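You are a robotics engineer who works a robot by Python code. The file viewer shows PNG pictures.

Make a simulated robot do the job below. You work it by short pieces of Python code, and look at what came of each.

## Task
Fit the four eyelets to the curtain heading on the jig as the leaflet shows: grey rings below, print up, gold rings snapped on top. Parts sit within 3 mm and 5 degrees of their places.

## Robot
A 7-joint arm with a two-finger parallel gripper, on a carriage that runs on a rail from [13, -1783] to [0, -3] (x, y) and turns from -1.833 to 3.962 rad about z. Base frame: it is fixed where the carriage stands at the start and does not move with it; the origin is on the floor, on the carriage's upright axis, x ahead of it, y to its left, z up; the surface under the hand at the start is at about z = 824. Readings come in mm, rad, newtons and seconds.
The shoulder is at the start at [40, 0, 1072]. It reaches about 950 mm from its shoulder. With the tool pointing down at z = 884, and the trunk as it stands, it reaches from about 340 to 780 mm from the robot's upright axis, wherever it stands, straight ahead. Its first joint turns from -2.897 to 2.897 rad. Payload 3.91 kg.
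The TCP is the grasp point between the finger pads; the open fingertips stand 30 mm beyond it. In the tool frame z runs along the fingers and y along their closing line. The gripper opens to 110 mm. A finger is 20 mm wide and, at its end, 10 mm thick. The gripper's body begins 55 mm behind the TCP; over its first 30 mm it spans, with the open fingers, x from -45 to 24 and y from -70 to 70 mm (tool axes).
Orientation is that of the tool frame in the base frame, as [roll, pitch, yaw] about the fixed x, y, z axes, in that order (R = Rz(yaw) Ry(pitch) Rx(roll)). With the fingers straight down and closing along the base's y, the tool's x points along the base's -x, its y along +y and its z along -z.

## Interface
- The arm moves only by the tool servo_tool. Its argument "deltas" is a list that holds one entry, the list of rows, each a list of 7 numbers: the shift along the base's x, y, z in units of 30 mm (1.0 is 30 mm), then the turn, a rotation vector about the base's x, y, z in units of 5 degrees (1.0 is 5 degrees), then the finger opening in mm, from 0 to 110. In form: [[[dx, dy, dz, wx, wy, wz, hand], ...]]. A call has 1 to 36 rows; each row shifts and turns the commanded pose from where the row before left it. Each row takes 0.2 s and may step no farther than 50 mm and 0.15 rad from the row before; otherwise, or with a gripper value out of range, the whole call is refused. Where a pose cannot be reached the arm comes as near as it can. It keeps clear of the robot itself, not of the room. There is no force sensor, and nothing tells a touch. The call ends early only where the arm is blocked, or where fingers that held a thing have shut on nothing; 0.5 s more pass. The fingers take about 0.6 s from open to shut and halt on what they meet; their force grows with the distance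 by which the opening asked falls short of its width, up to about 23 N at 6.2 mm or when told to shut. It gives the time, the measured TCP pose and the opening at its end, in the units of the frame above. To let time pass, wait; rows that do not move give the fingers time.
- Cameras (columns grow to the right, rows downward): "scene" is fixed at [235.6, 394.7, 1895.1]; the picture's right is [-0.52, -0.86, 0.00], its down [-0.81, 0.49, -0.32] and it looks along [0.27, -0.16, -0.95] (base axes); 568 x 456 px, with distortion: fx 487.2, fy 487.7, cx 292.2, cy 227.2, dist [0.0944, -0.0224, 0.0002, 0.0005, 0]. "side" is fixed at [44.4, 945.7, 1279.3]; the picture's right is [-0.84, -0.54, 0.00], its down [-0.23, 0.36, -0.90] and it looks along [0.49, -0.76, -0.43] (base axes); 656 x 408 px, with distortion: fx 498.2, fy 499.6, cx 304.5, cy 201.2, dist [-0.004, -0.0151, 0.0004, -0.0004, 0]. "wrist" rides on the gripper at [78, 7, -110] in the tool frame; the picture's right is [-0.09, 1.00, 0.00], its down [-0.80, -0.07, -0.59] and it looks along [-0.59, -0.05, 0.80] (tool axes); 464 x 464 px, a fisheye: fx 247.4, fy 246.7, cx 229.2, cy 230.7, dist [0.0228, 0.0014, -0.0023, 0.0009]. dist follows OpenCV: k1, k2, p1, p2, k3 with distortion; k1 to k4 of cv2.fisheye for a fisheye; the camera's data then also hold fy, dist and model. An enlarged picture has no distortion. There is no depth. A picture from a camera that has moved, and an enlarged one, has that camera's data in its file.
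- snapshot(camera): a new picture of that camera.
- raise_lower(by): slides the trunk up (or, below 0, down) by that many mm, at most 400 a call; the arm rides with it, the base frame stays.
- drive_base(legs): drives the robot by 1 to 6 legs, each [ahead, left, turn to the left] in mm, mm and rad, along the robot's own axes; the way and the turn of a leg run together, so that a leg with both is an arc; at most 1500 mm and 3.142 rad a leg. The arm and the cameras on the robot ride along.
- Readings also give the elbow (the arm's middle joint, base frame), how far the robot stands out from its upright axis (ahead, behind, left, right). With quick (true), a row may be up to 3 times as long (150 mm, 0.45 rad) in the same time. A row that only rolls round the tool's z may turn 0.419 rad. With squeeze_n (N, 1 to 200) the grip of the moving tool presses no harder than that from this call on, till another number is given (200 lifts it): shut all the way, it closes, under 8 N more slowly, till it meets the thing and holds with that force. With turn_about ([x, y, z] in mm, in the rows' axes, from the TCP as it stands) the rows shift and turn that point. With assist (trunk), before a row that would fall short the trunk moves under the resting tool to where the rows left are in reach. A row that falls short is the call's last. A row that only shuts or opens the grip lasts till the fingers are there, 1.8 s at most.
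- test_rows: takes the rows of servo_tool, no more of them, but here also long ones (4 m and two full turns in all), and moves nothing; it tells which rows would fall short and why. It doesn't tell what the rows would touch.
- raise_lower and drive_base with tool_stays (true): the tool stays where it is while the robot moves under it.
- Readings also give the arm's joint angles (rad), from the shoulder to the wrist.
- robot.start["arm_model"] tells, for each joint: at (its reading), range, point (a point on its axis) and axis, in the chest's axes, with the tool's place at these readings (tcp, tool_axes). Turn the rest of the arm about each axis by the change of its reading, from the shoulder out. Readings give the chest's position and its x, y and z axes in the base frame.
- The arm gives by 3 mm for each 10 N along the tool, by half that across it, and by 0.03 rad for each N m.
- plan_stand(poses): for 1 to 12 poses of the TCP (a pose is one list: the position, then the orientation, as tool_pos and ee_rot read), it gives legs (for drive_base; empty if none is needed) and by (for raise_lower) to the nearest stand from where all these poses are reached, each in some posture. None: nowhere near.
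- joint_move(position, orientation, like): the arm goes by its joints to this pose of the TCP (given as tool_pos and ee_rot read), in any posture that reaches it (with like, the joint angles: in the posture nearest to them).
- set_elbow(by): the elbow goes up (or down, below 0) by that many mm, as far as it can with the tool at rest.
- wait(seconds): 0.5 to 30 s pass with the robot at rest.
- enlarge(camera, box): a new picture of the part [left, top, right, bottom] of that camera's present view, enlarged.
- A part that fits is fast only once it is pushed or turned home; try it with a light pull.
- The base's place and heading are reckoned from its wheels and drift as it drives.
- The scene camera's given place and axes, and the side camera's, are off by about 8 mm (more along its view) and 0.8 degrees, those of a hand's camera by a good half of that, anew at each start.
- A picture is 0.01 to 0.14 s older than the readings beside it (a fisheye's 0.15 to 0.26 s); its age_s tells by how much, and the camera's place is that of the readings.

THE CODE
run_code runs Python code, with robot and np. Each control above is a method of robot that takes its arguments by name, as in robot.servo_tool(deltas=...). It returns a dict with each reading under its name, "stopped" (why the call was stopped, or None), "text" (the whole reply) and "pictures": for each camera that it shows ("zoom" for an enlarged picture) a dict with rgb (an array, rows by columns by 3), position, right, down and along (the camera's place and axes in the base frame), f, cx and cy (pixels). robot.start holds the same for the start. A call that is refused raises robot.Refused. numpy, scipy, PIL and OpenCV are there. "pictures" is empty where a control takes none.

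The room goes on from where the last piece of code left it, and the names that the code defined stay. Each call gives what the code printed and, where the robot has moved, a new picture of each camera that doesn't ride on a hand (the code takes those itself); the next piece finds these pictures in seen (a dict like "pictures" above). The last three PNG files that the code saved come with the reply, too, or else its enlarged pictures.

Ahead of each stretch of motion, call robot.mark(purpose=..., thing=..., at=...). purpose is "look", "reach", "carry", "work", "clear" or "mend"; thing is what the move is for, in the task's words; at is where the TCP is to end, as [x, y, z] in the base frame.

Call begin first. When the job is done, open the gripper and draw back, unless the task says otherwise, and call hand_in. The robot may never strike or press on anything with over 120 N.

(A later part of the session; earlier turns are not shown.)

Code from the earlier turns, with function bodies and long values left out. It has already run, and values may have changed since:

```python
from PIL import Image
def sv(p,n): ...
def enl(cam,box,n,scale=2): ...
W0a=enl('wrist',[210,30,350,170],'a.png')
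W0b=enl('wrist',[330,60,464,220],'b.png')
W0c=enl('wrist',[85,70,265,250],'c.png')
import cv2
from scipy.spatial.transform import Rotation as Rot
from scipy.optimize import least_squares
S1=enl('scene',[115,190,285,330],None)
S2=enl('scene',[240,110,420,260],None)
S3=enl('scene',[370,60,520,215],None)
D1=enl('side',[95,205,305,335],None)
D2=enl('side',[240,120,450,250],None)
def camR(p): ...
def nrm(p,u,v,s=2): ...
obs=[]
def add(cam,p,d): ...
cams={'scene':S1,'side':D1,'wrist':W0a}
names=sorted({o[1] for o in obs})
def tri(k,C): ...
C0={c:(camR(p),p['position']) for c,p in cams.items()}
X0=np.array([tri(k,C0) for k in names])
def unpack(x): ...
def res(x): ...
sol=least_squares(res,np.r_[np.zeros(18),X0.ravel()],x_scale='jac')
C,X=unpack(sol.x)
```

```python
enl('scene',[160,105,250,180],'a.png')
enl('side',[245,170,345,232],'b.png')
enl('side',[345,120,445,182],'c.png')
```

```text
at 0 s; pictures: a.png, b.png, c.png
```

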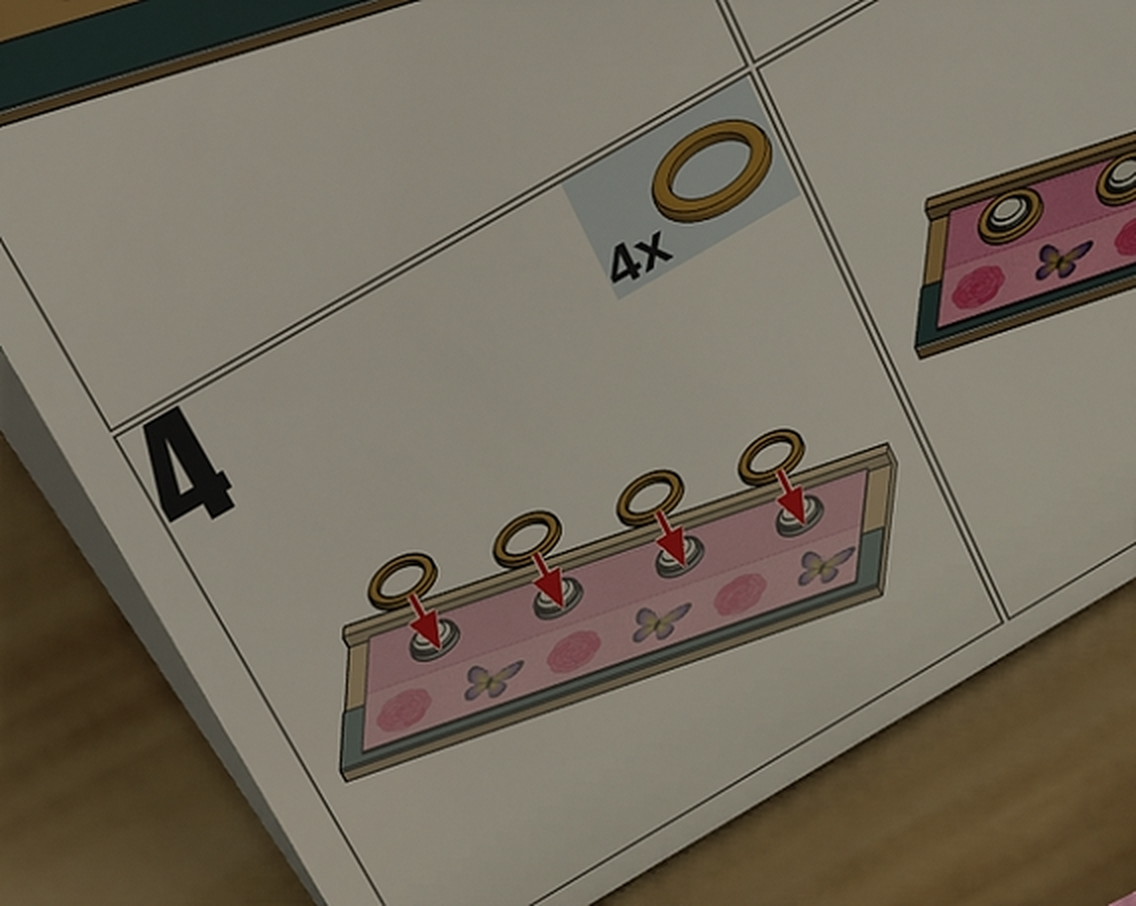

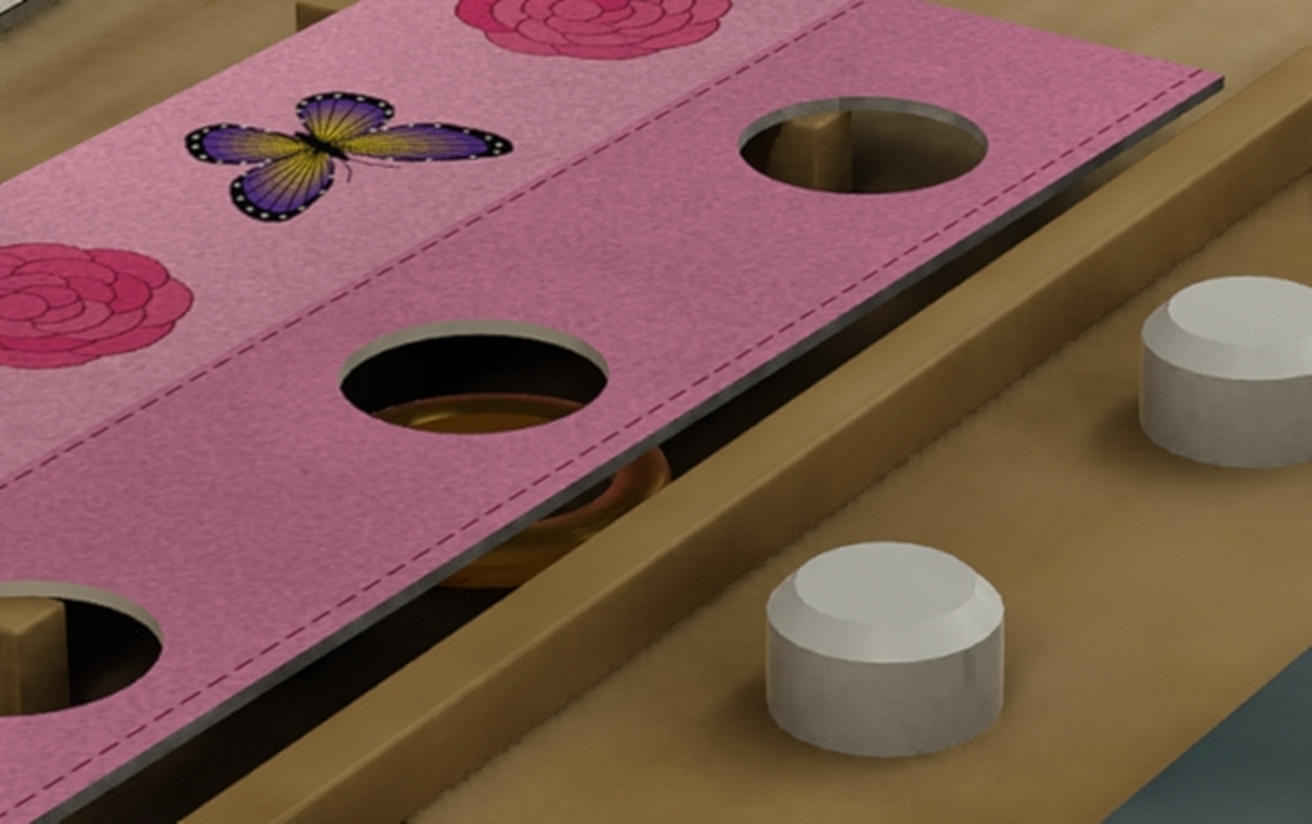

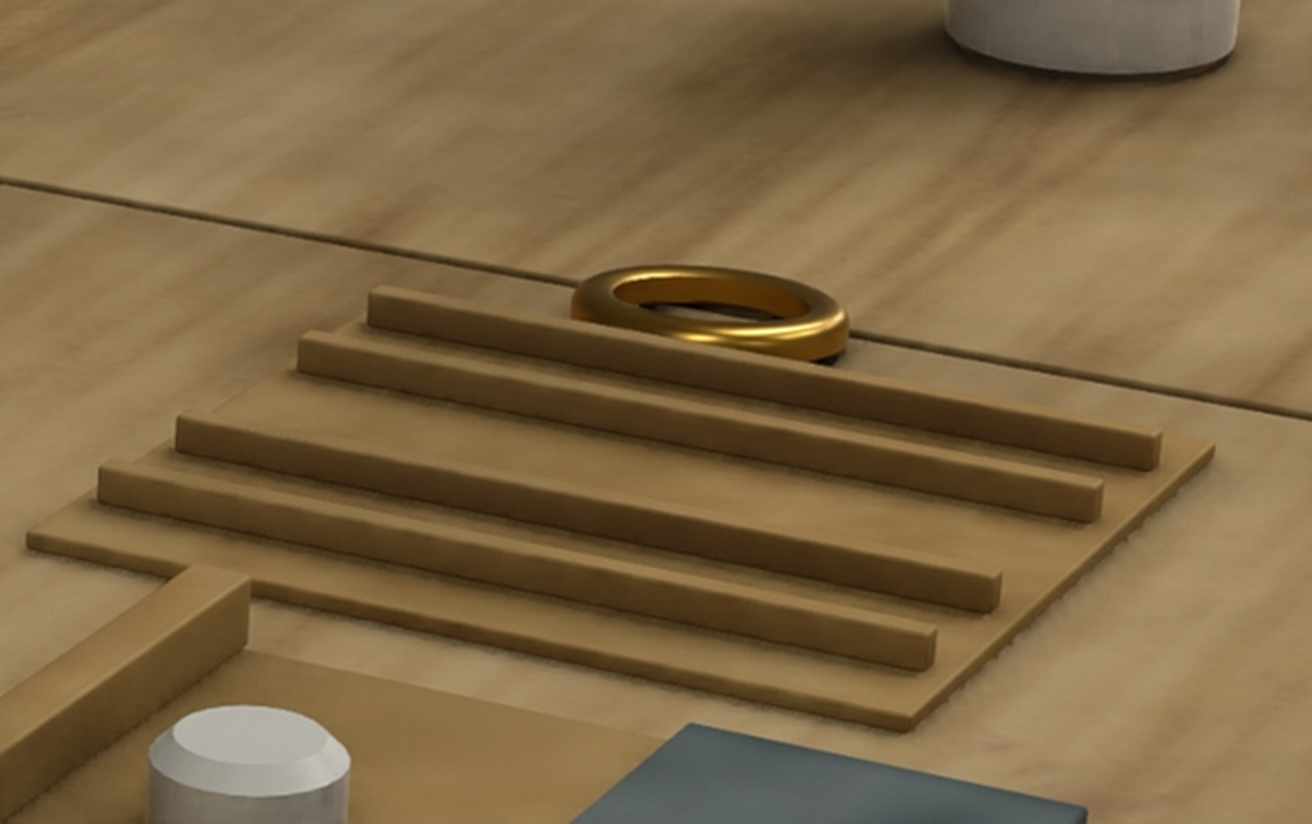

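```python
from scipy.ndimage import map_coordinates, gaussian_filter1d
from PIL import ImageDraw
CAL={c:sol.x[6*i:6*i+6].copy() for i,c in enumerate(cams)}
def pose(p,cal=None):
    d=(cal or CAL)[p['cam']]; R=camR(p)
    return R@Rot.from_rotvec(d[3:]).as_matrix(), p['position']+R@d[:3]
def proj(p,Xs):
    R,t=pose(p); Xs=np.asarray(Xs,float); q=(Xs.reshape(-1,3)-t)@R
    if p.get('model')=='fisheye':
        r=np.hypot(q[:,0],q[:,1]); th=np.arctan2(r,q[:,2]); k=p['dist']; td=th*(1+k[0]*th**2+k[1]*th**4+k[2]*th**6+k[3]*th**8)
        a=q[:,:2]*(td/np.maximum(r,1e-9))[:,None]
    else:
        a=q[:,:2]/q[:,2:]
        if 'dist' in p:
            k=p['dist']; r2=(a**2).sum(1); x,y=a.T; g=1+k[0]*r2+k[1]*r2**2
            a=np.c_[x*g+2*k[2]*x*y+k[3]*(r2+2*x*x),y*g+k[2]*(r2+2*y*y)+2*k[3]*x*y]
    return np.c_[a[:,0]*p['f']+p['cx'],a[:,1]*p.get('fy',p['f'])+p['cy']].reshape(Xs.shape[:-1]+(2,))
def snap(cam):
    r=robot.snapshot(camera=cam); p=r['pictures'][cam]; p['cam']=cam; return p
def zoom(cam,Xc,half,full=None):
    full=full or snap(cam); h,w=full['rgb'].shape[:2]
    hh=np.array(half if np.ndim(half) else [half,half,half*.25])
    pts=np.array([np.array(Xc)+hh*[a,b,c] for a in(-1,1) for b in(-1,1) for c in(-1,1)])
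    uv=proj(full,pts); lo=np.maximum(uv.min(0),0); hi=np.minimum(uv.max(0),[w,h])
    p=robot.enlarge(camera=cam,box=[int(lo[0]),int(lo[1]),int(np.ceil(hi[0])),int(np.ceil(hi[1]))])['pictures']['zoom']; p['cam']=cam; return p
def hit(p,u,v,z,s=1):
    R,t=pose(p); d=R@nrm(p,u,v,s); return t+d*(z-t[2])/d[2]
def ortho(p,x0,x1,y0,y1,z,s=1,grid=50):
    # picture: up = +x, left = +y
    xs=x1-np.arange(int((x1-x0)*s))/s; ys=y1-np.arange(int((y1-y0)*s))/s
    G=np.stack(np.broadcast_arrays(xs[:,None],ys[None,:],z),-1).astype(float); uv=proj(p,G).astype(np.float32)
    im=Image.fromarray(cv2.remap(p['rgb'],uv[...,0],uv[...,1],cv2.INTER_CUBIC)); d=ImageDraw.Draw(im,'RGBA')
    if grid:
        for x in np.arange(np.ceil(x0/grid)*grid,x1,grid): d.line([0,(x1-x)*s,im.width,(x1-x)*s],fill=(0,255,255,70)); d.text((1,(x1-x)*s),'%d'%x,fill=(255,255,0))
        for y in np.arange(np.ceil(y0/grid)*grid,y1,grid): d.line([(y1-y)*s,0,(y1-y)*s,im.height],fill=(0,255,255,70)); d.text(((y1-y)*s+1,1),'%d'%y,fill=(255,255,0))
    return im
def sheet(ims,n,cols=2):
    ims=[Image.fromarray(i['rgb']) if isinstance(i,dict) else i for i in ims]
    w=max(i.width for i in ims);h=max(i.height for i in ims); rows=-(-len(ims)//cols)
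    S=Image.new('RGB',(w*cols,h*rows))
    for k,i in enumerate(ims): S.paste(i,(k%cols*w,k//cols*h))
    S.save(n)
SC=snap('scene'); SD=snap('side'); WR=snap('wrist')
ortho(SC,100,950,-450,720,812,1.1).save('a.png')
Zs=[zoom('side',X['O1'],35,SD),zoom('side',X['O2'],35,SD),zoom('side',X['G2'],35,SD),zoom('side',X['P1'],35,SD)]
sheet([Image.fromarray(z['rgb']).crop((164,102,492,306)).resize((656,408),Image.LANCZOS) for z in Zs],'b.png')
print(robot.snapshot(camera='wrist').keys())
```

```text
dict_keys(['stopped', 'text', 'taken', 'pictures'])
at 0 s; pictures: a.png, b.png
```

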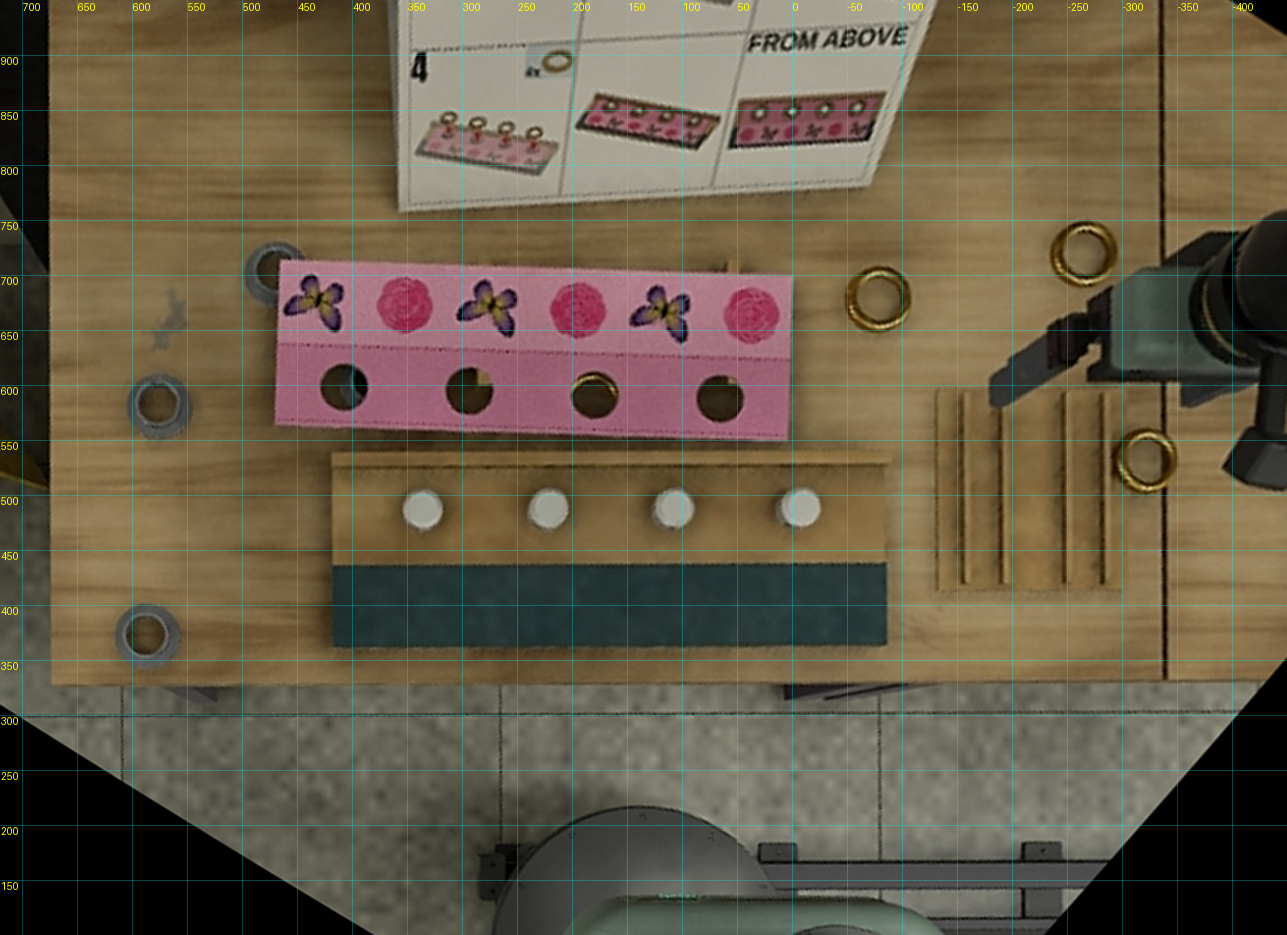

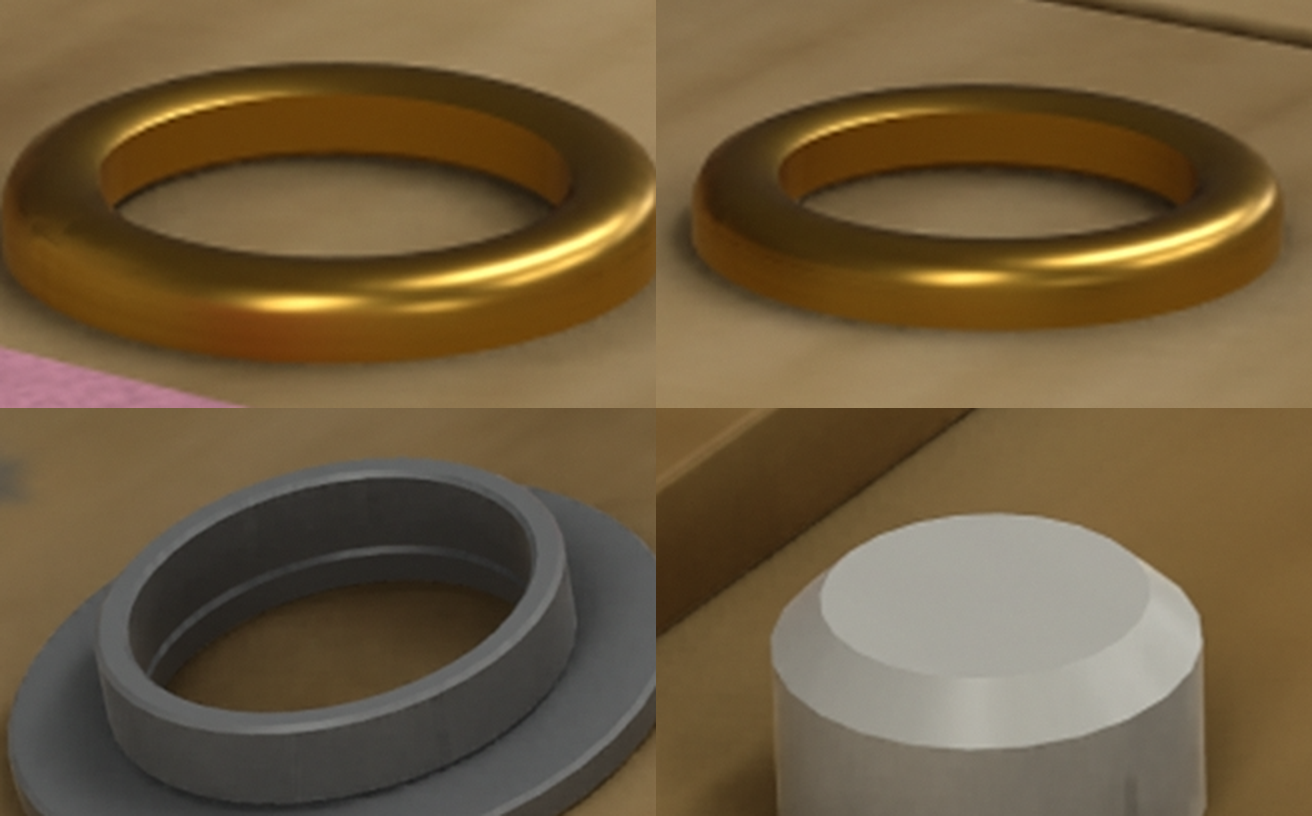

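```python
def circ(c,r,n=72,a0=0,a1=2*np.pi):
    a=np.linspace(a0,a1,n,endpoint=False); return np.array(c,float)+r*np.c_[np.cos(a),np.sin(a),0*a], np.c_[np.cos(a),np.sin(a),0*a]
def samp(p,P):
    uv=proj(p,P); h,w=p['rgb'].shape[:2]
    ok=(uv[...,0]>1)&(uv[...,0]<w-2)&(uv[...,1]>1)&(uv[...,1]<h-2)
    return np.stack([map_coordinates(p['rgb'][...,k].astype(float),[uv[...,1],uv[...,0]],order=1) for k in range(3)],-1),ok
def edges(p,P,N,w=2.,feat=None,sign=0,thr=3,sm=.25):
    s=np.arange(-w-.6,w+.61,.05); Q=P[:,None]+s[None,:,None]*N[:,None]
    c,ok=samp(p,Q)
    if feat is None: g=np.linalg.norm(gaussian_filter1d(c,sm/.05,axis=1,order=1),axis=2)/.05
    else:
        g=gaussian_filter1d(feat(c),sm/.05,axis=1,order=1)/.05; g=abs(g) if sign==0 else g*sign
    g[:,:12]=-1e9; g[:,-12:]=-1e9
    i=g.argmax(1); m=ok.all(1)&(g.max(1)>thr)&(i>12)&(i<len(s)-13)
    return Q[np.arange(len(P)),i][m]
def fitc(E,r=None):
    c0=E[:,:2].mean(0)
    f=(lambda x:np.hypot(*(E[:,:2]-x[:2]).T)-(x[2] if r is None else r))
    s=least_squares(f,np.r_[c0,20.],loss='cauchy',f_scale=.25); return np.r_[s.x[:2],s.x[2] if r is None else r,np.median(abs(s.fun)),len(E)]
def over(p,curves,s=2,col=(0,255,255)):
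    im=Image.fromarray(p['rgb']); im=im.resize((int(im.width*s),int(im.height*s)),Image.LANCZOS); d=ImageDraw.Draw(im)
    for P in curves:
        for u,v in (proj(p,P)+.5)*s-.5: d.ellipse([u-.7,v-.7,u+.7,v+.7],fill=col)
    return im
lum=lambda c:c.mean(-1)
pink=lambda c:(c[...,0]+c[...,2])-2*c[...,1]
for k in ['h1','h2','h3','h4']:
    for cam,F in(('scene',SC),('side',SD),('wrist',WR)):
        z=zoom(cam,X[k],30,F); print(k,cam,fitc(edges(z,*circ(X[k],21),2.5,pink,1)))
for k in ['P1','P2','P3','P4']:
    for cam,F in(('scene',SC),('side',SD),('wrist',WR)):
        z=zoom(cam,X[k],30,F); print(k,cam,fitc(edges(z,*circ(X[k],13.5),1.5,lum,0)))
z=zoom('scene',X['G2'],40,SC)
print(fitc(edges(z,*circ(X['G2'],20.5),1.2,lum,-1)),fitc(edges(z,*circ(X['G2'],18),1.2,lum,1)))
zs=zoom('side',X['G2']-[0,0,6],[32,32,8],SD); zp=zoom('side',X['P1']-[0,0,10],[25,25,12],SD); zo=zoom('side',X['O1'],[32,32,8],SD)
g=X['G2'];pp=X['P1'];o=X['O1']
sheet([over(z,[circ(g,20.5)[0],circ(g,18)[0],circ(g-[0,0,10],29)[0]],1),over(zs,[circ(g,20.5)[0],circ(g,18)[0],circ(g-[0,0,10],29)[0],circ(g-[0,0,13],29)[0]],1),over(zp,[circ(pp,13.5)[0],circ(pp-[0,0,4],17.5)[0],circ(pp-[0,0,20],17.5)[0]],1),over(zo,[circ([o[0],o[1],812.5],29)[0],circ([o[0],o[1],812.5],21)[0],circ([o[0],o[1],820.5],25)[0]],1)],'a.png')
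```

```text
h1 scene [589.598 406.768  21.369   0.026  72.   ]
h1 side [590.117 406.435  21.385   0.026  72.   ]
h1 wrist [591.395 408.344  21.403   0.042  61.   ]
h2 scene [586.067 295.377  21.383   0.037  72.   ]
h2 side [586.481 294.928  21.361   0.03   72.   ]
h2 wrist [587.804 296.62   21.444   0.03   66.   ]
h3 scene [582.501 183.897  21.403   0.029  72.   ]
h3 side [582.781 183.494  21.367   0.032  72.   ]
h3 wrist [584.172 184.808  21.444   0.033  72.   ]
h4 scene [579.001  72.54   21.381   0.027  72.   ]
h4 side [579.045  72.193  21.343   0.045  72.   ]
h4 wrist [580.514  72.906  21.434   0.022  72.   ]
P1 scene [480.629 337.076  13.117   0.035  64.   ]
P1 side [481.125 336.172  13.15    0.054  70.   ]
P1 wrist [480.999 339.264  14.109   0.191  24.   ]
P2 scene [481.061 225.535  13.124   0.037  63.   ]
P2 side [481.434 224.795  13.166   0.053  65.   ]
P2 wrist [482.233 227.01   13.239   0.043  30.   ]
P3 scene [481.504 113.91   13.149   0.034  65.   ]
P3 side [481.754 113.162  13.169   0.048  70.   ]
P3 wrist [482.544 114.912  13.208   0.037  39.   ]
P4 scene [482.068   2.314  13.12    0.032  58.   ]
P4 side [482.023   1.837  13.172   0.07   70.   ]
P4 wrist [482.891   2.835  13.205   0.033  50.   ]
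[578.436 574.53   20.426   0.068  72.   ] [578.475 574.567  17.762   0.053  72.   ]
at 0 s; pictures: a.png
```

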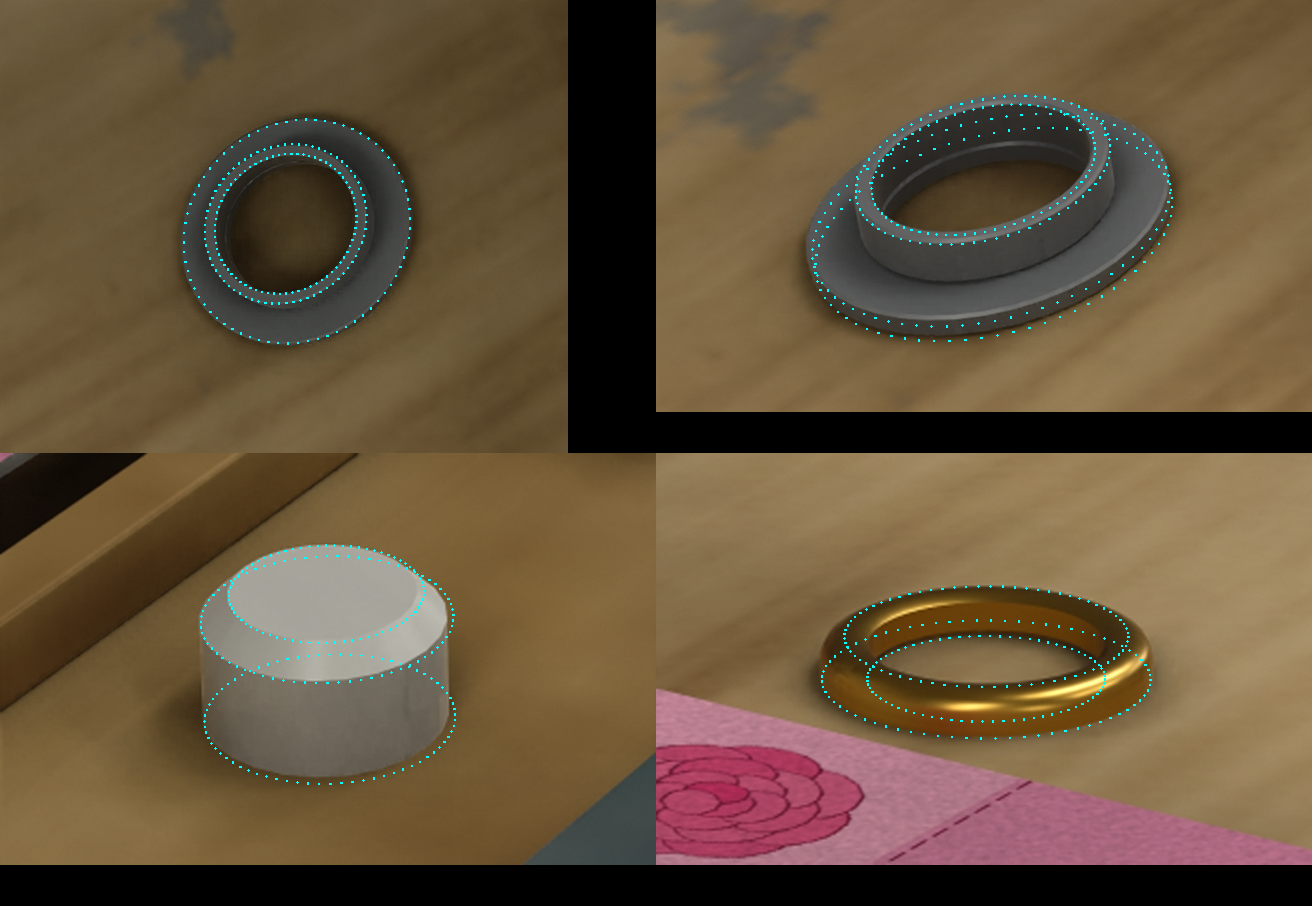

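```python
for p in (W0a,W0b,W0c): p['cam']='wrist'
Wn=enl('wrist',[210,30,350,170],None); Wn['cam']='wrist'
z=zoom('wrist',X['h4'],30,WR)
for p in (W0a,W0b,Wn,WR,z):
    print({k:v for k,v in p.items() if k in('position','along','right','f','cx','cy')})
    print(fitc(edges(p,*circ(X['h4'],21),3,pink,1,sm=.5)))
print(robot.test_rows(deltas=[[[0,0,0,0,0,0,110]]]))
```

```text
{'position': array([ 408.2,  -68.6, 1270.1]), 'right': array([0.088, 0.996, 0.001]), 'along': array([ 0.592, -0.052, -0.804]), 'f': 515.8, 'cx': 79.1, 'cy': 593.3}
[580.36   72.799  21.192   0.071  57.   ]
{'position': array([ 408.2,  -68.6, 1270.1]), 'right': array([0.088, 0.996, 0.001]), 'along': array([ 0.592, -0.052, -0.804]), 'f': 221.1, 'cx': -10.4, 'cy': 473.9}
[580.213  72.373  20.704   0.178  72.   ]
{'position': array([ 408.2,  -68.6, 1270.1]), 'right': array([0.088, 0.996, 0.001]), 'along': array([ 0.592, -0.052, -0.804]), 'f': 515.8, 'cx': 79.1, 'cy': 593.3}
[580.338  72.783  21.198   0.052  57.   ]
{'position': array([ 408.2,  -68.6, 1270.1]), 'right': array([0.088, 0.996, 0.001]), 'along': array([ 0.592, -0.052, -0.804]), 'f': 247.4, 'cx': 229.2, 'cy': 230.7}
[579.439  71.766  20.629   0.273  72.   ]
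{'position': array([ 408.2,  -68.6, 1270.1]), 'right': array([0.088, 0.996, 0.001]), 'along': array([ 0.592, -0.052, -0.804]), 'f': 1730.9, 'cx': -374.1, 'cy': 752.4}
[580.511  72.906  21.435   0.026  72.   ]
{'stopped': None, 'text': 'every row is in reach', 'every row is in reach': '', 'pictures': {}}
at 0 s; pictures: scene, side, 062_zoom.png, 063_zoom.png
```

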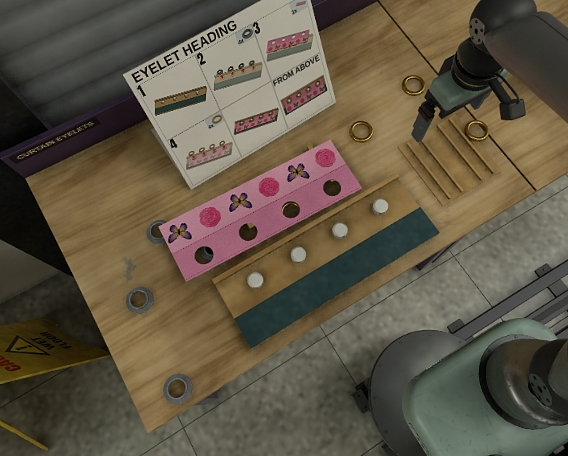

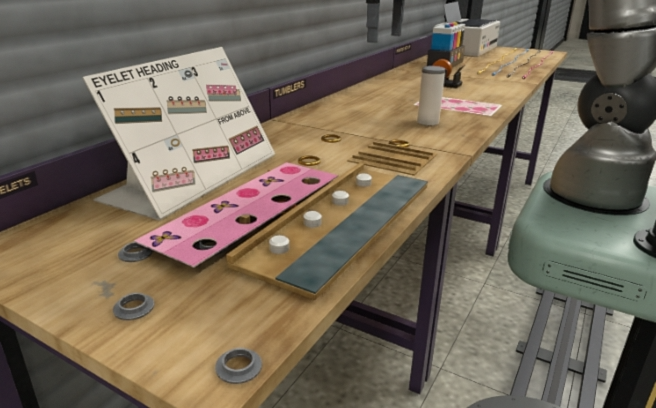

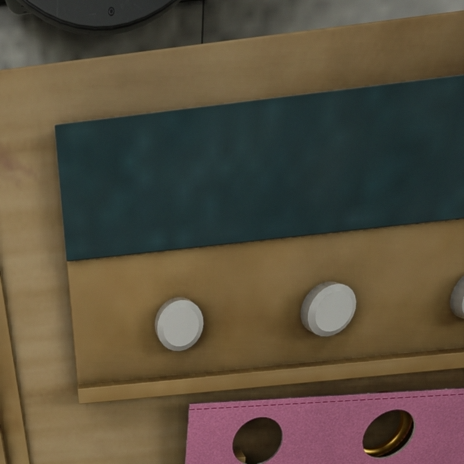

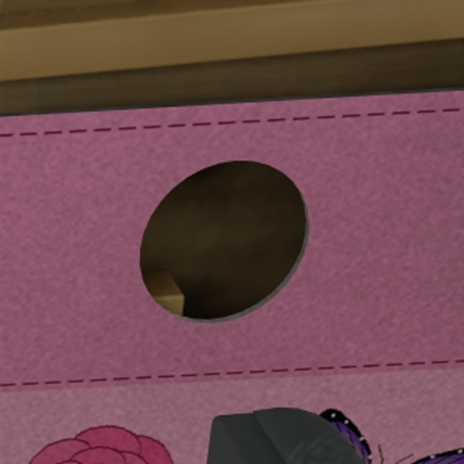

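```python
st=robot.start
def T(st): return Rot.from_euler('xyz',st['ee_rot']).as_matrix(), np.array(st['tool_pos'],float)
def tips(st,gap=None,zt=30):
    R,t=T(st); g=(st['finger_gap'] if gap is None else gap)/2
    out=[]
    for sg in(-1,1):
        c=np.array([[-10,g,zt],[10,g,zt],[10,g+10,zt],[-10,g+10,zt],[-10,g,zt]])*[1,sg,1]
        P=np.concatenate([np.linspace(c[i],c[i+1],12) for i in range(4)]+[np.linspace(c[i],c[i]-[0,0,30],16) for i in range(2)])
        out.append(P@R.T+t)
    return out
R,t=T(st)
ims=[];FZ=[]
for cam,F,sg in(('wrist',WR,-1),('wrist',WR,1),('scene',SC,1),('side',SD,1)):
    z=zoom(cam,t+R@[0,sg*60,15],[18,14,24],F); FZ.append(z)
    z2=dict(z); z2['rgb']=(255*(z['rgb']/255.)**.55).astype(np.uint8); ims.append(over(z2,tips(st),1.3 if cam=='wrist' else 1.1))
sheet(ims,'a.png')
```

```text
at 0 s; pictures: a.png
```

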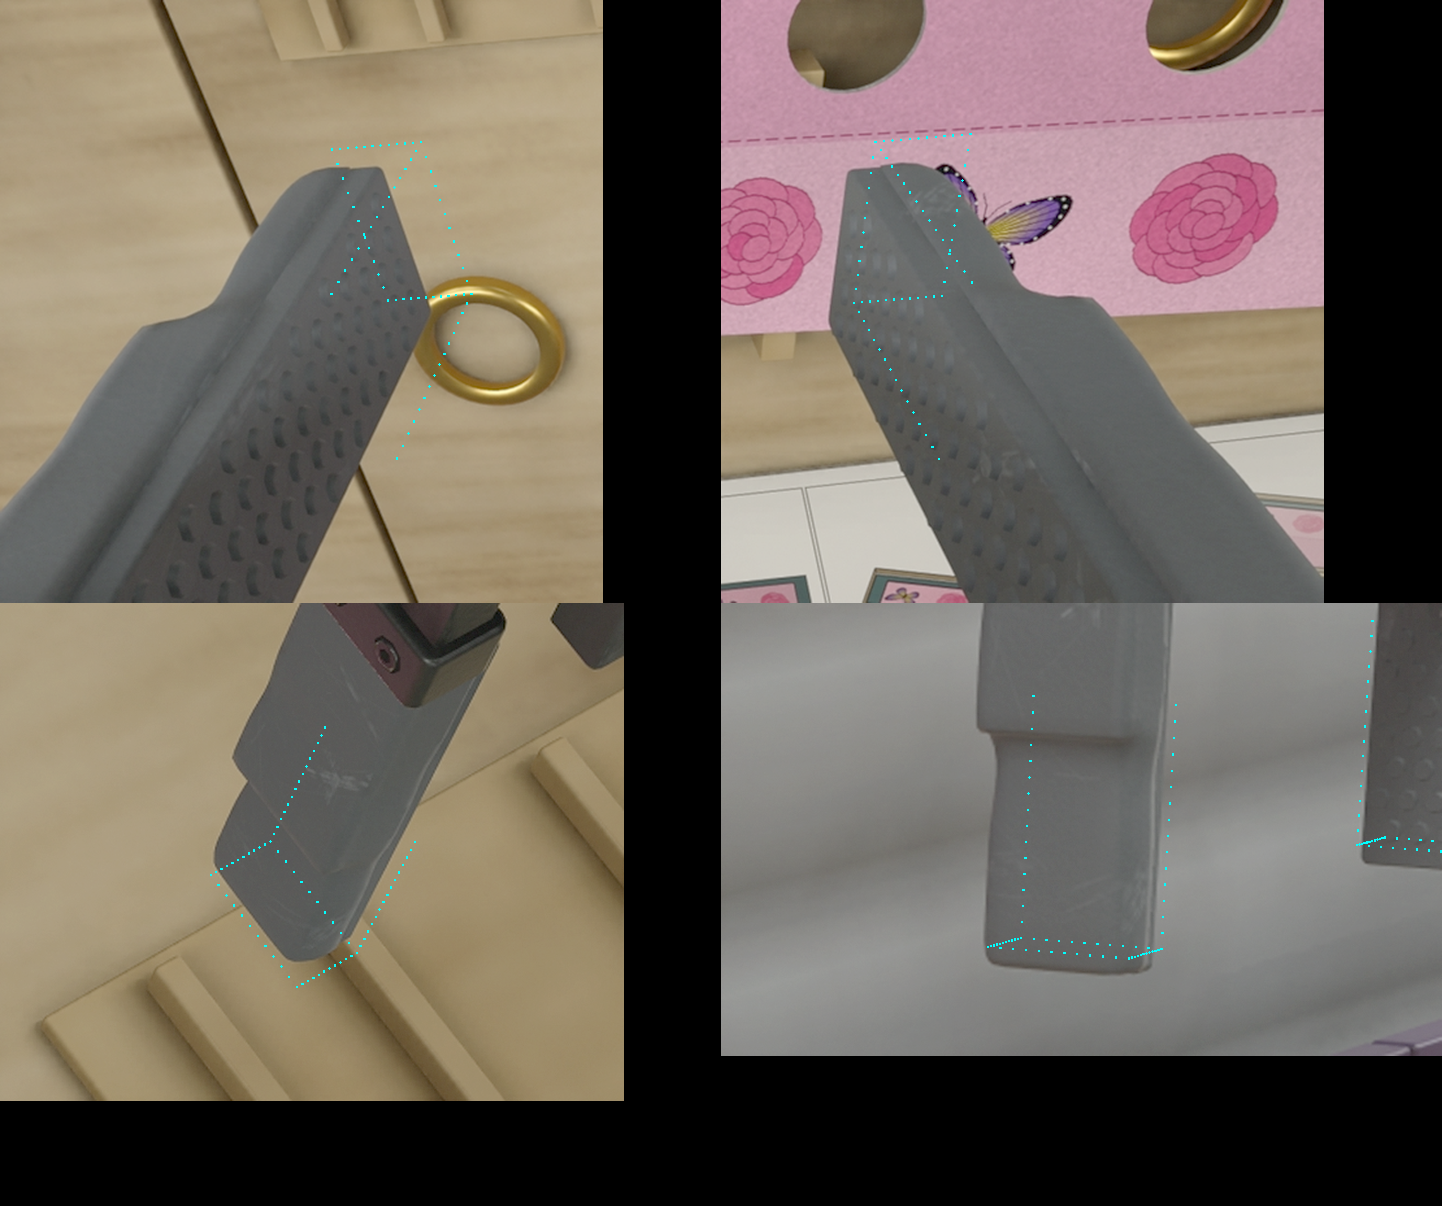

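```python
OBS=[]; STOPS=[robot.start]
def meta(p): return {k:v for k,v in p.items() if k!='rgb'}
def addobs(p,name,Xw=None,uv=None,s=1,sig=.1):
    if uv is None: uv=proj(p,Xw)
    n=nrm(p,uv[0],uv[1],s); n/=np.linalg.norm(n)
    e1=np.cross(n,[0,1,0]); e1/=np.linalg.norm(e1); e2=np.cross(n,e1)
    OBS.append(dict(cam=p['cam'],R=camR(p),t=np.array(p['position']),E=np.array([e1,e2]),name=name,sig=sig,stop=len(STOPS)-1))
g=st['finger_gap']/2
addobs(FZ[0],(10,-g,30),uv=(383,167),s=1.3,sig=.3); addobs(FZ[0],(-10,-g,30),uv=(432,311),s=1.3,sig=.3)
addobs(FZ[1],(10,g,30),uv=(127,170),s=1.3,sig=.3); addobs(FZ[1],(-10,g,30),uv=(107,324),s=1.3,sig=.3)
addobs(FZ[3],(10,g,30),uv=(431,366),s=1.1,sig=.5); addobs(FZ[3],(-10,-g,30),uv=(641,260),s=1.1,sig=.5)
L={k:X[k].copy() for k in ['h1','h2','h3','h4','P1','P2','P3','P4','G2','R1','R2','R3']}
L['G1']=np.array([370.,584,825.2])
def meas(z,k,c=None,w=None):
    c=np.array(L[k] if c is None else c,float)
    if k[0] in 'hH':
        for ww in (w or 4,1): f=fitc(edges(z,*circ(c,21.4),ww,pink,1,thr=15),21.4); c[:2]=f[:2]
    elif k[0]=='P':
        c=search(z,c,13.15,lum,-1,w or 3)
        f=fitc(edges(z,*circ(c,13.15),.7,lum,0),13.15); c[:2]=f[:2]
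    elif k[0]=='G':
        c=search(z,c,17.8,lum,1,w or 3,r2=20.4)
        f=fitc(edges(z,*circ(c,17.8),.7,lum,1),17.8); c[:2]=f[:2]
    return c,f
def search(z,c,r,feat,sign,w,r2=None):
    d=np.arange(-w,w+.01,.3); D=np.stack(np.meshgrid(d,d,[0.]),-1).reshape(-1,3)
    def sc(r):
        a=feat(samp(z,circ(c,r+.45,48)[0][None]+D[:,None])[0]); b=feat(samp(z,circ(c,r-.45,48)[0][None]+D[:,None])[0])
        return np.clip(a-b,-12,12).mean(1)
    s=sign*sc(r)
    if r2: s=s-sign*sc(r2)
    return c+D[s.argmax()]
def observe(cam,keys,F=None,w=None,keep=True,show=None):
    F=F or snap(cam); ims=[]; out={}
    for k in keys:
        try:
            z=zoom(cam,L[k],28,F); c,f=meas(z,k,w=w)
        except Exception as e: print(k,cam,'fail',str(e)[:60]); continue
        ok=f[3]<.12 and f[4]>=30
        print(cam,k,c.round(2),(c-L[k])[:2].round(2),f[3:].round(2),ok)
        if ok:
            out[k]=c
            if keep: addobs(z,k,c,sig=.15 if k[0]=='G' else .08)
        if show: ims.append(over(z,[circ(c,f[2])[0]],.7))
    if show and ims: sheet(ims,show,4)
    return out
for cam,F in(('scene',SC),('side',SD),('wrist',WR)):
    observe(cam,['h1','h2','h3','h4','P1','P2','P3','P4']+(['G1','G2'] if cam!='wrist' else []),F,w=4)
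for p,c in((S3,'scene'),(D2,'side'),(W0c,'wrist')): p['cam']=c
for p,d in((S3,dict(R1=(299,503),R2=(563,850),R3=(897,649))),(D2,dict(R1=(669,259),R2=(1087,345),R3=(1234,215))),(W0c,dict(R1=(665,605),R2=(597,157),R3=(164,206)))):
    for k,uv in d.items(): addobs(p,k,uv=uv,s=2,sig=.7)
GROUPS=[['P1','P2','P3','P4'],['h1','h2','h3','h4'],['G1','G2','G3','G4'],['R1','R2','R3'],['H1','H2','H3','H4']]
CN=['scene','side','wrist']
def BA(verbose=True):
    global NU
    ks=sorted({o['name'] for o in OBS if isinstance(o['name'],str)}); ns=len(STOPS); TT=[T(s) for s in STOPS]
    L0=np.array([L[k] for k in ks])
    def f(x):
        cal=x[:18].reshape(3,6); dR=Rot.from_rotvec(cal[:,3:]).as_matrix()
        nu=x[18:18+6*ns].reshape(ns,6); nR=Rot.from_rotvec(nu[:,3:]).as_matrix(); Xa=x[18+6*ns:].reshape(-1,3); Xl=dict(zip(ks,Xa)); r=[]
        for o in OBS:
            i=CN.index(o['cam']); j=o['stop']; R=o['R']@dR[i]; t=o['t']+o['R']@cal[i,:3]; Rt,tt=TT[j]
            if i==2: R=nR[j]@R; t=tt+nR[j]@(t-tt)+nu[j,:3]
            P=Xl[o['name']] if isinstance(o['name'],str) else tt+nR[j]@Rt@np.array(o['name'])+nu[j,:3]
            r.append(o['E']@(R.T@(P-t))/o['sig'])
        r.append((cal/(np.array([1,1,.55])[:,None]*[5,5,8,.008,.008,.008])).ravel())
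        r.append((nu/[.3,.3,.3,.001,.001,.001]).ravel()); r.append(((Xa-L0)/50).ravel())
        for grp in GROUPS:
            z=np.array([Xl[k][2] for k in grp if k in Xl])
            if len(z)>1: r.append((z-z.mean())/.1)
        return np.concatenate(r)
    s=least_squares(f,np.r_[np.concatenate([CAL[c] for c in CN]),np.zeros(6*ns),L0.ravel()],x_scale='jac',loss='soft_l1',f_scale=2)
    for i,c in enumerate(CN): CAL[c]=s.x[6*i:6*i+6].copy()
    NU=s.x[18:18+6*ns].reshape(ns,6)
    sd=np.sqrt(np.diag(np.linalg.inv(s.jac.T@s.jac)))[18+6*ns:].reshape(-1,3)
    for k,v,e in zip(ks,s.x[18+6*ns:].reshape(-1,3),sd):
        L[k]=v.copy()
        if verbose: print(k,v.round(2),e.round(2))
    print('cost',s.cost,'n',len(OBS)); print(s.x[:18].reshape(3,6)*[1,1,1,1e3,1e3,1e3]); print((NU*[1,1,1,1e3,1e3,1e3])[-6:].round(2))
    print([(o['cam'],o['name'],o['stop'],e.round(1)) for o,e in zip(OBS,s.fun[:2*len(OBS)].reshape(-1,2)) if abs(e).max()>2.5])
BA()
ims=[]
for z in FZ:
    z2=dict(z); z2['rgb']=(255*(z['rgb']/255.)**.55).astype(np.uint8); ims.append(over(z2,tips(st),1))
sheet(ims,'a.png')
```

```text
scene h1 [589.58 406.87 835.78] [ 0.08 -0.01] [ 0.04 72.  ] True
scene h2 [586.07 295.46 835.81] [ 0.11 -0.05] [ 0.05 72.  ] True
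scene h3 [582.56 184.01 835.77] [ 0.16 -0.14] [ 0.04 72.  ] True
scene h4 [579.06  72.51 835.81] [ 0.09 -0.15] [ 0.05 72.  ] True
scene P1 [480.7 337.1 844.2] [0.48 0.62] [ 0.06 67.  ] True
scene P2 [481.07 225.5  844.18] [-0.08  0.27] [ 0.04 59.  ] True
scene P3 [481.51 114.01 844.16] [0.51 0.34] [ 0.04 67.  ] True
scene P4 [481.94   2.38 844.22] [ 0.57 -0.05] [ 0.04 60.  ] True
scene G1 [370.31 585.53 825.2 ] [0.31 1.53] [ 0.08 72.  ] True
scene G2 [578.33 574.54 825.15] [-0.14  0.16] [ 0.04 72.  ] True
side h1 [590.23 406.29 835.78] [ 0.74 -0.6 ] [ 0.05 72.  ] True
side h2 [586.42 294.95 835.81] [ 0.46 -0.56] [ 0.04 72.  ] True
side h3 [582.78 183.49 835.77] [ 0.38 -0.66] [ 0.05 72.  ] True
side h4 [579.06  72.19 835.81] [ 0.09 -0.47] [ 0.05 72.  ] True
side P1 [481.1  336.27 844.2 ] [ 0.87 -0.22] [ 0.03 69.  ] True
side P2 [481.39 224.71 844.18] [ 0.24 -0.52] [ 0.05 49.  ] True
side P3 [481.76 113.15 844.16] [ 0.76 -0.52] [ 0.04 67.  ] True
side P4 [482.02   1.83 844.22] [ 0.66 -0.6 ] [ 0.06 69.  ] True
side G1 [370.84 584.97 825.2 ] [0.84 0.97] [ 0.12 72.  ] False
side G2 [579.34 574.19 825.15] [ 0.88 -0.19] [ 0.15 72.  ] False
wrist h1 [591.45 408.44 835.78] [1.96 1.56] [ 0.05 72.  ] True
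wrist h2 [587.81 296.62 835.81] [1.85 1.11] [ 0.05 72.  ] True
wrist h3 [584.16 184.81 835.77] [1.76 0.66] [ 0.04 72.  ] True
wrist h4 [580.5   72.92 835.81] [1.53 0.26] [ 0.05 72.  ] True
wrist P1 [481.98 339.   844.2 ] [1.75 2.52] [ 0.07 57.  ] True
wrist P2 [482.26 226.91 844.18] [1.12 1.68] [ 0.04 43.  ] True
wrist P3 [482.6  114.96 844.16] [1.61 1.28] [ 0.04 61.  ] True
wrist P4 [482.94   2.88 844.22] [1.57 0.46] [ 0.04 60.  ] True
G1 [370.8  578.6  823.95] [ 4.64  6.75 33.87]
G2 [576.95 568.2  823.95] [10.95  6.45 33.87]
P1 [478.27 333.23 852.68] [1.4  1.81 1.44]
P2 [478.86 223.79 852.64] [1.21 1.34 1.44]
P3 [479.49 114.5  852.68] [1.05 0.9  1.43]
P4 [480.12   5.18 852.7 ] [0.95 0.53 1.43]
R1 [ 589.74 -123.7   825.41] [1.32 0.8  1.62]
R2 [ 412.1  -124.55  825.42] [1.06 0.77 1.62]
R3 [ 412.76 -292.01  825.42] [1.15 1.2  1.62]
h1 [585.11 401.92 844.25] [1.63 2.17 1.51]
h2 [581.85 292.59 844.21] [1.44 1.69 1.51]
h3 [578.56 183.28 844.21] [1.27 1.23 1.51]
h4 [575.29  73.97 844.22] [1.14 0.81 1.51]
cost 17.64400331992397 n 41
[[ 6.757 -4.063 16.121  3.837  0.197 -2.129]
 [ 6.337 -0.979 15.609 -2.12   0.829  3.705]
 [ 3.571 -2.132 -2.215 -2.021  4.917 -1.242]]
[[ 0.    0.05  0.01  0.15 -0.09 -0.25]]
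[]
at 0 s; pictures: a.png
```

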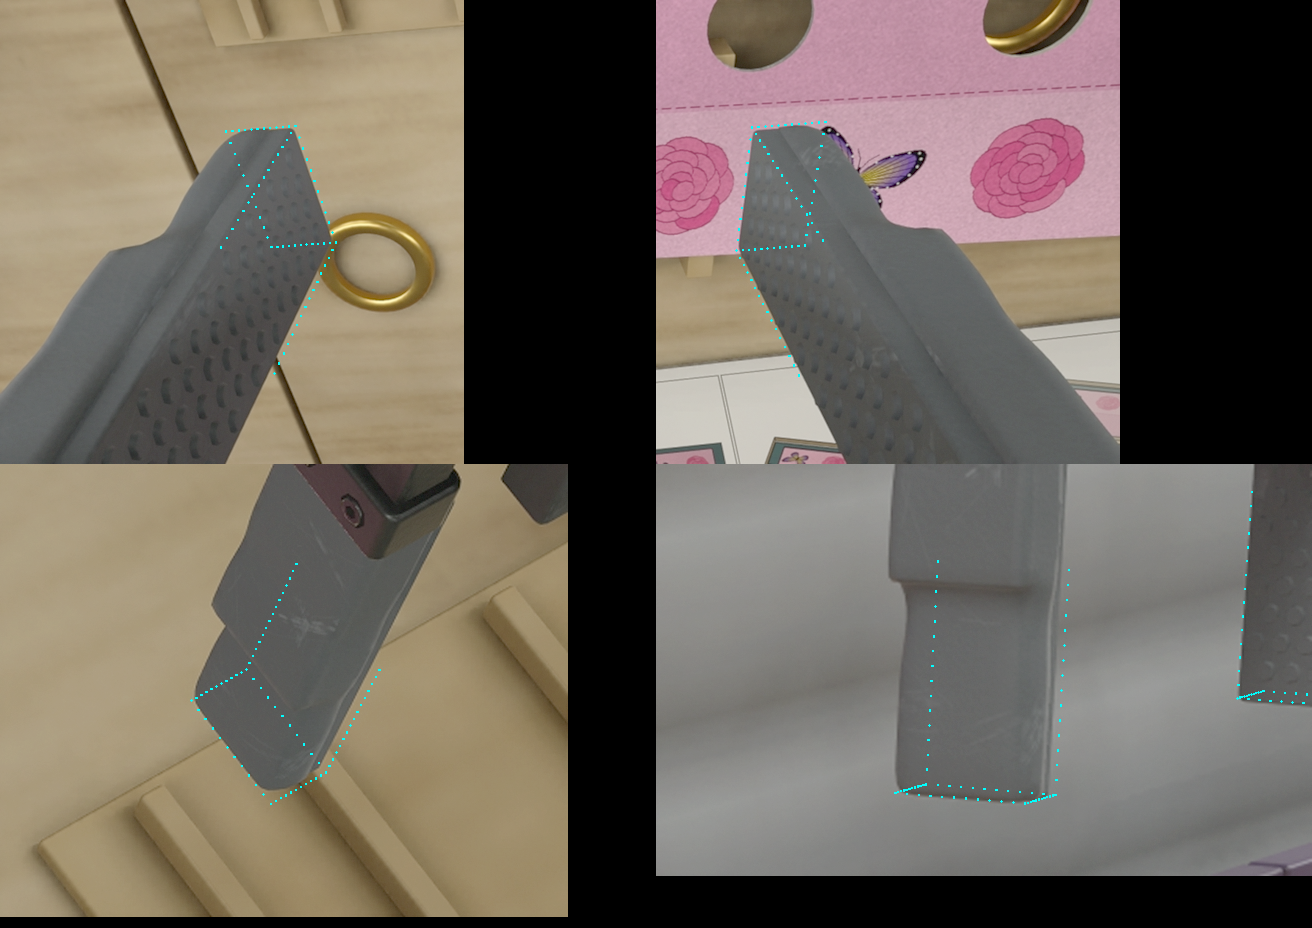

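```python
def SCL(): return np.linalg.norm(L['P1']-L['P4'])/3/111.45
print(SCL())
zh=L['h2'][2]
ims=[]
for k,cam,dz in(('h2','scene',-3),('h2','wrist',-3),('h4','scene',-3),('h1','scene',-10.5),('h3','scene',-17),('h3','wrist',-17)):
    z=zoom(cam,L[k],32); c=L[k]; z['rgb']=(255*(z['rgb']/255.)**.6).astype(np.uint8)
    ims.append(ortho(z,c[0]-30,c[0]+30,c[1]-30,c[1]+30,zh+dz,7.5,10))
sheet(ims,'a.png',3)
z=zoom('side',L['h2'],[24,24,2]); over(z,[circ(L['h2'],21.4*SCL())[0],circ(L['h2']-[0,0,3],21.4*SCL())[0]],2).save('b.png')
z=zoom('scene',[650,260,835],[130,270,10]); ortho(z,520,790,-40,530,zh-3,2.2,20).save('c.png')
```

```text
0.981166631786889
at 0 s; pictures: a.png, b.png, c.png
```

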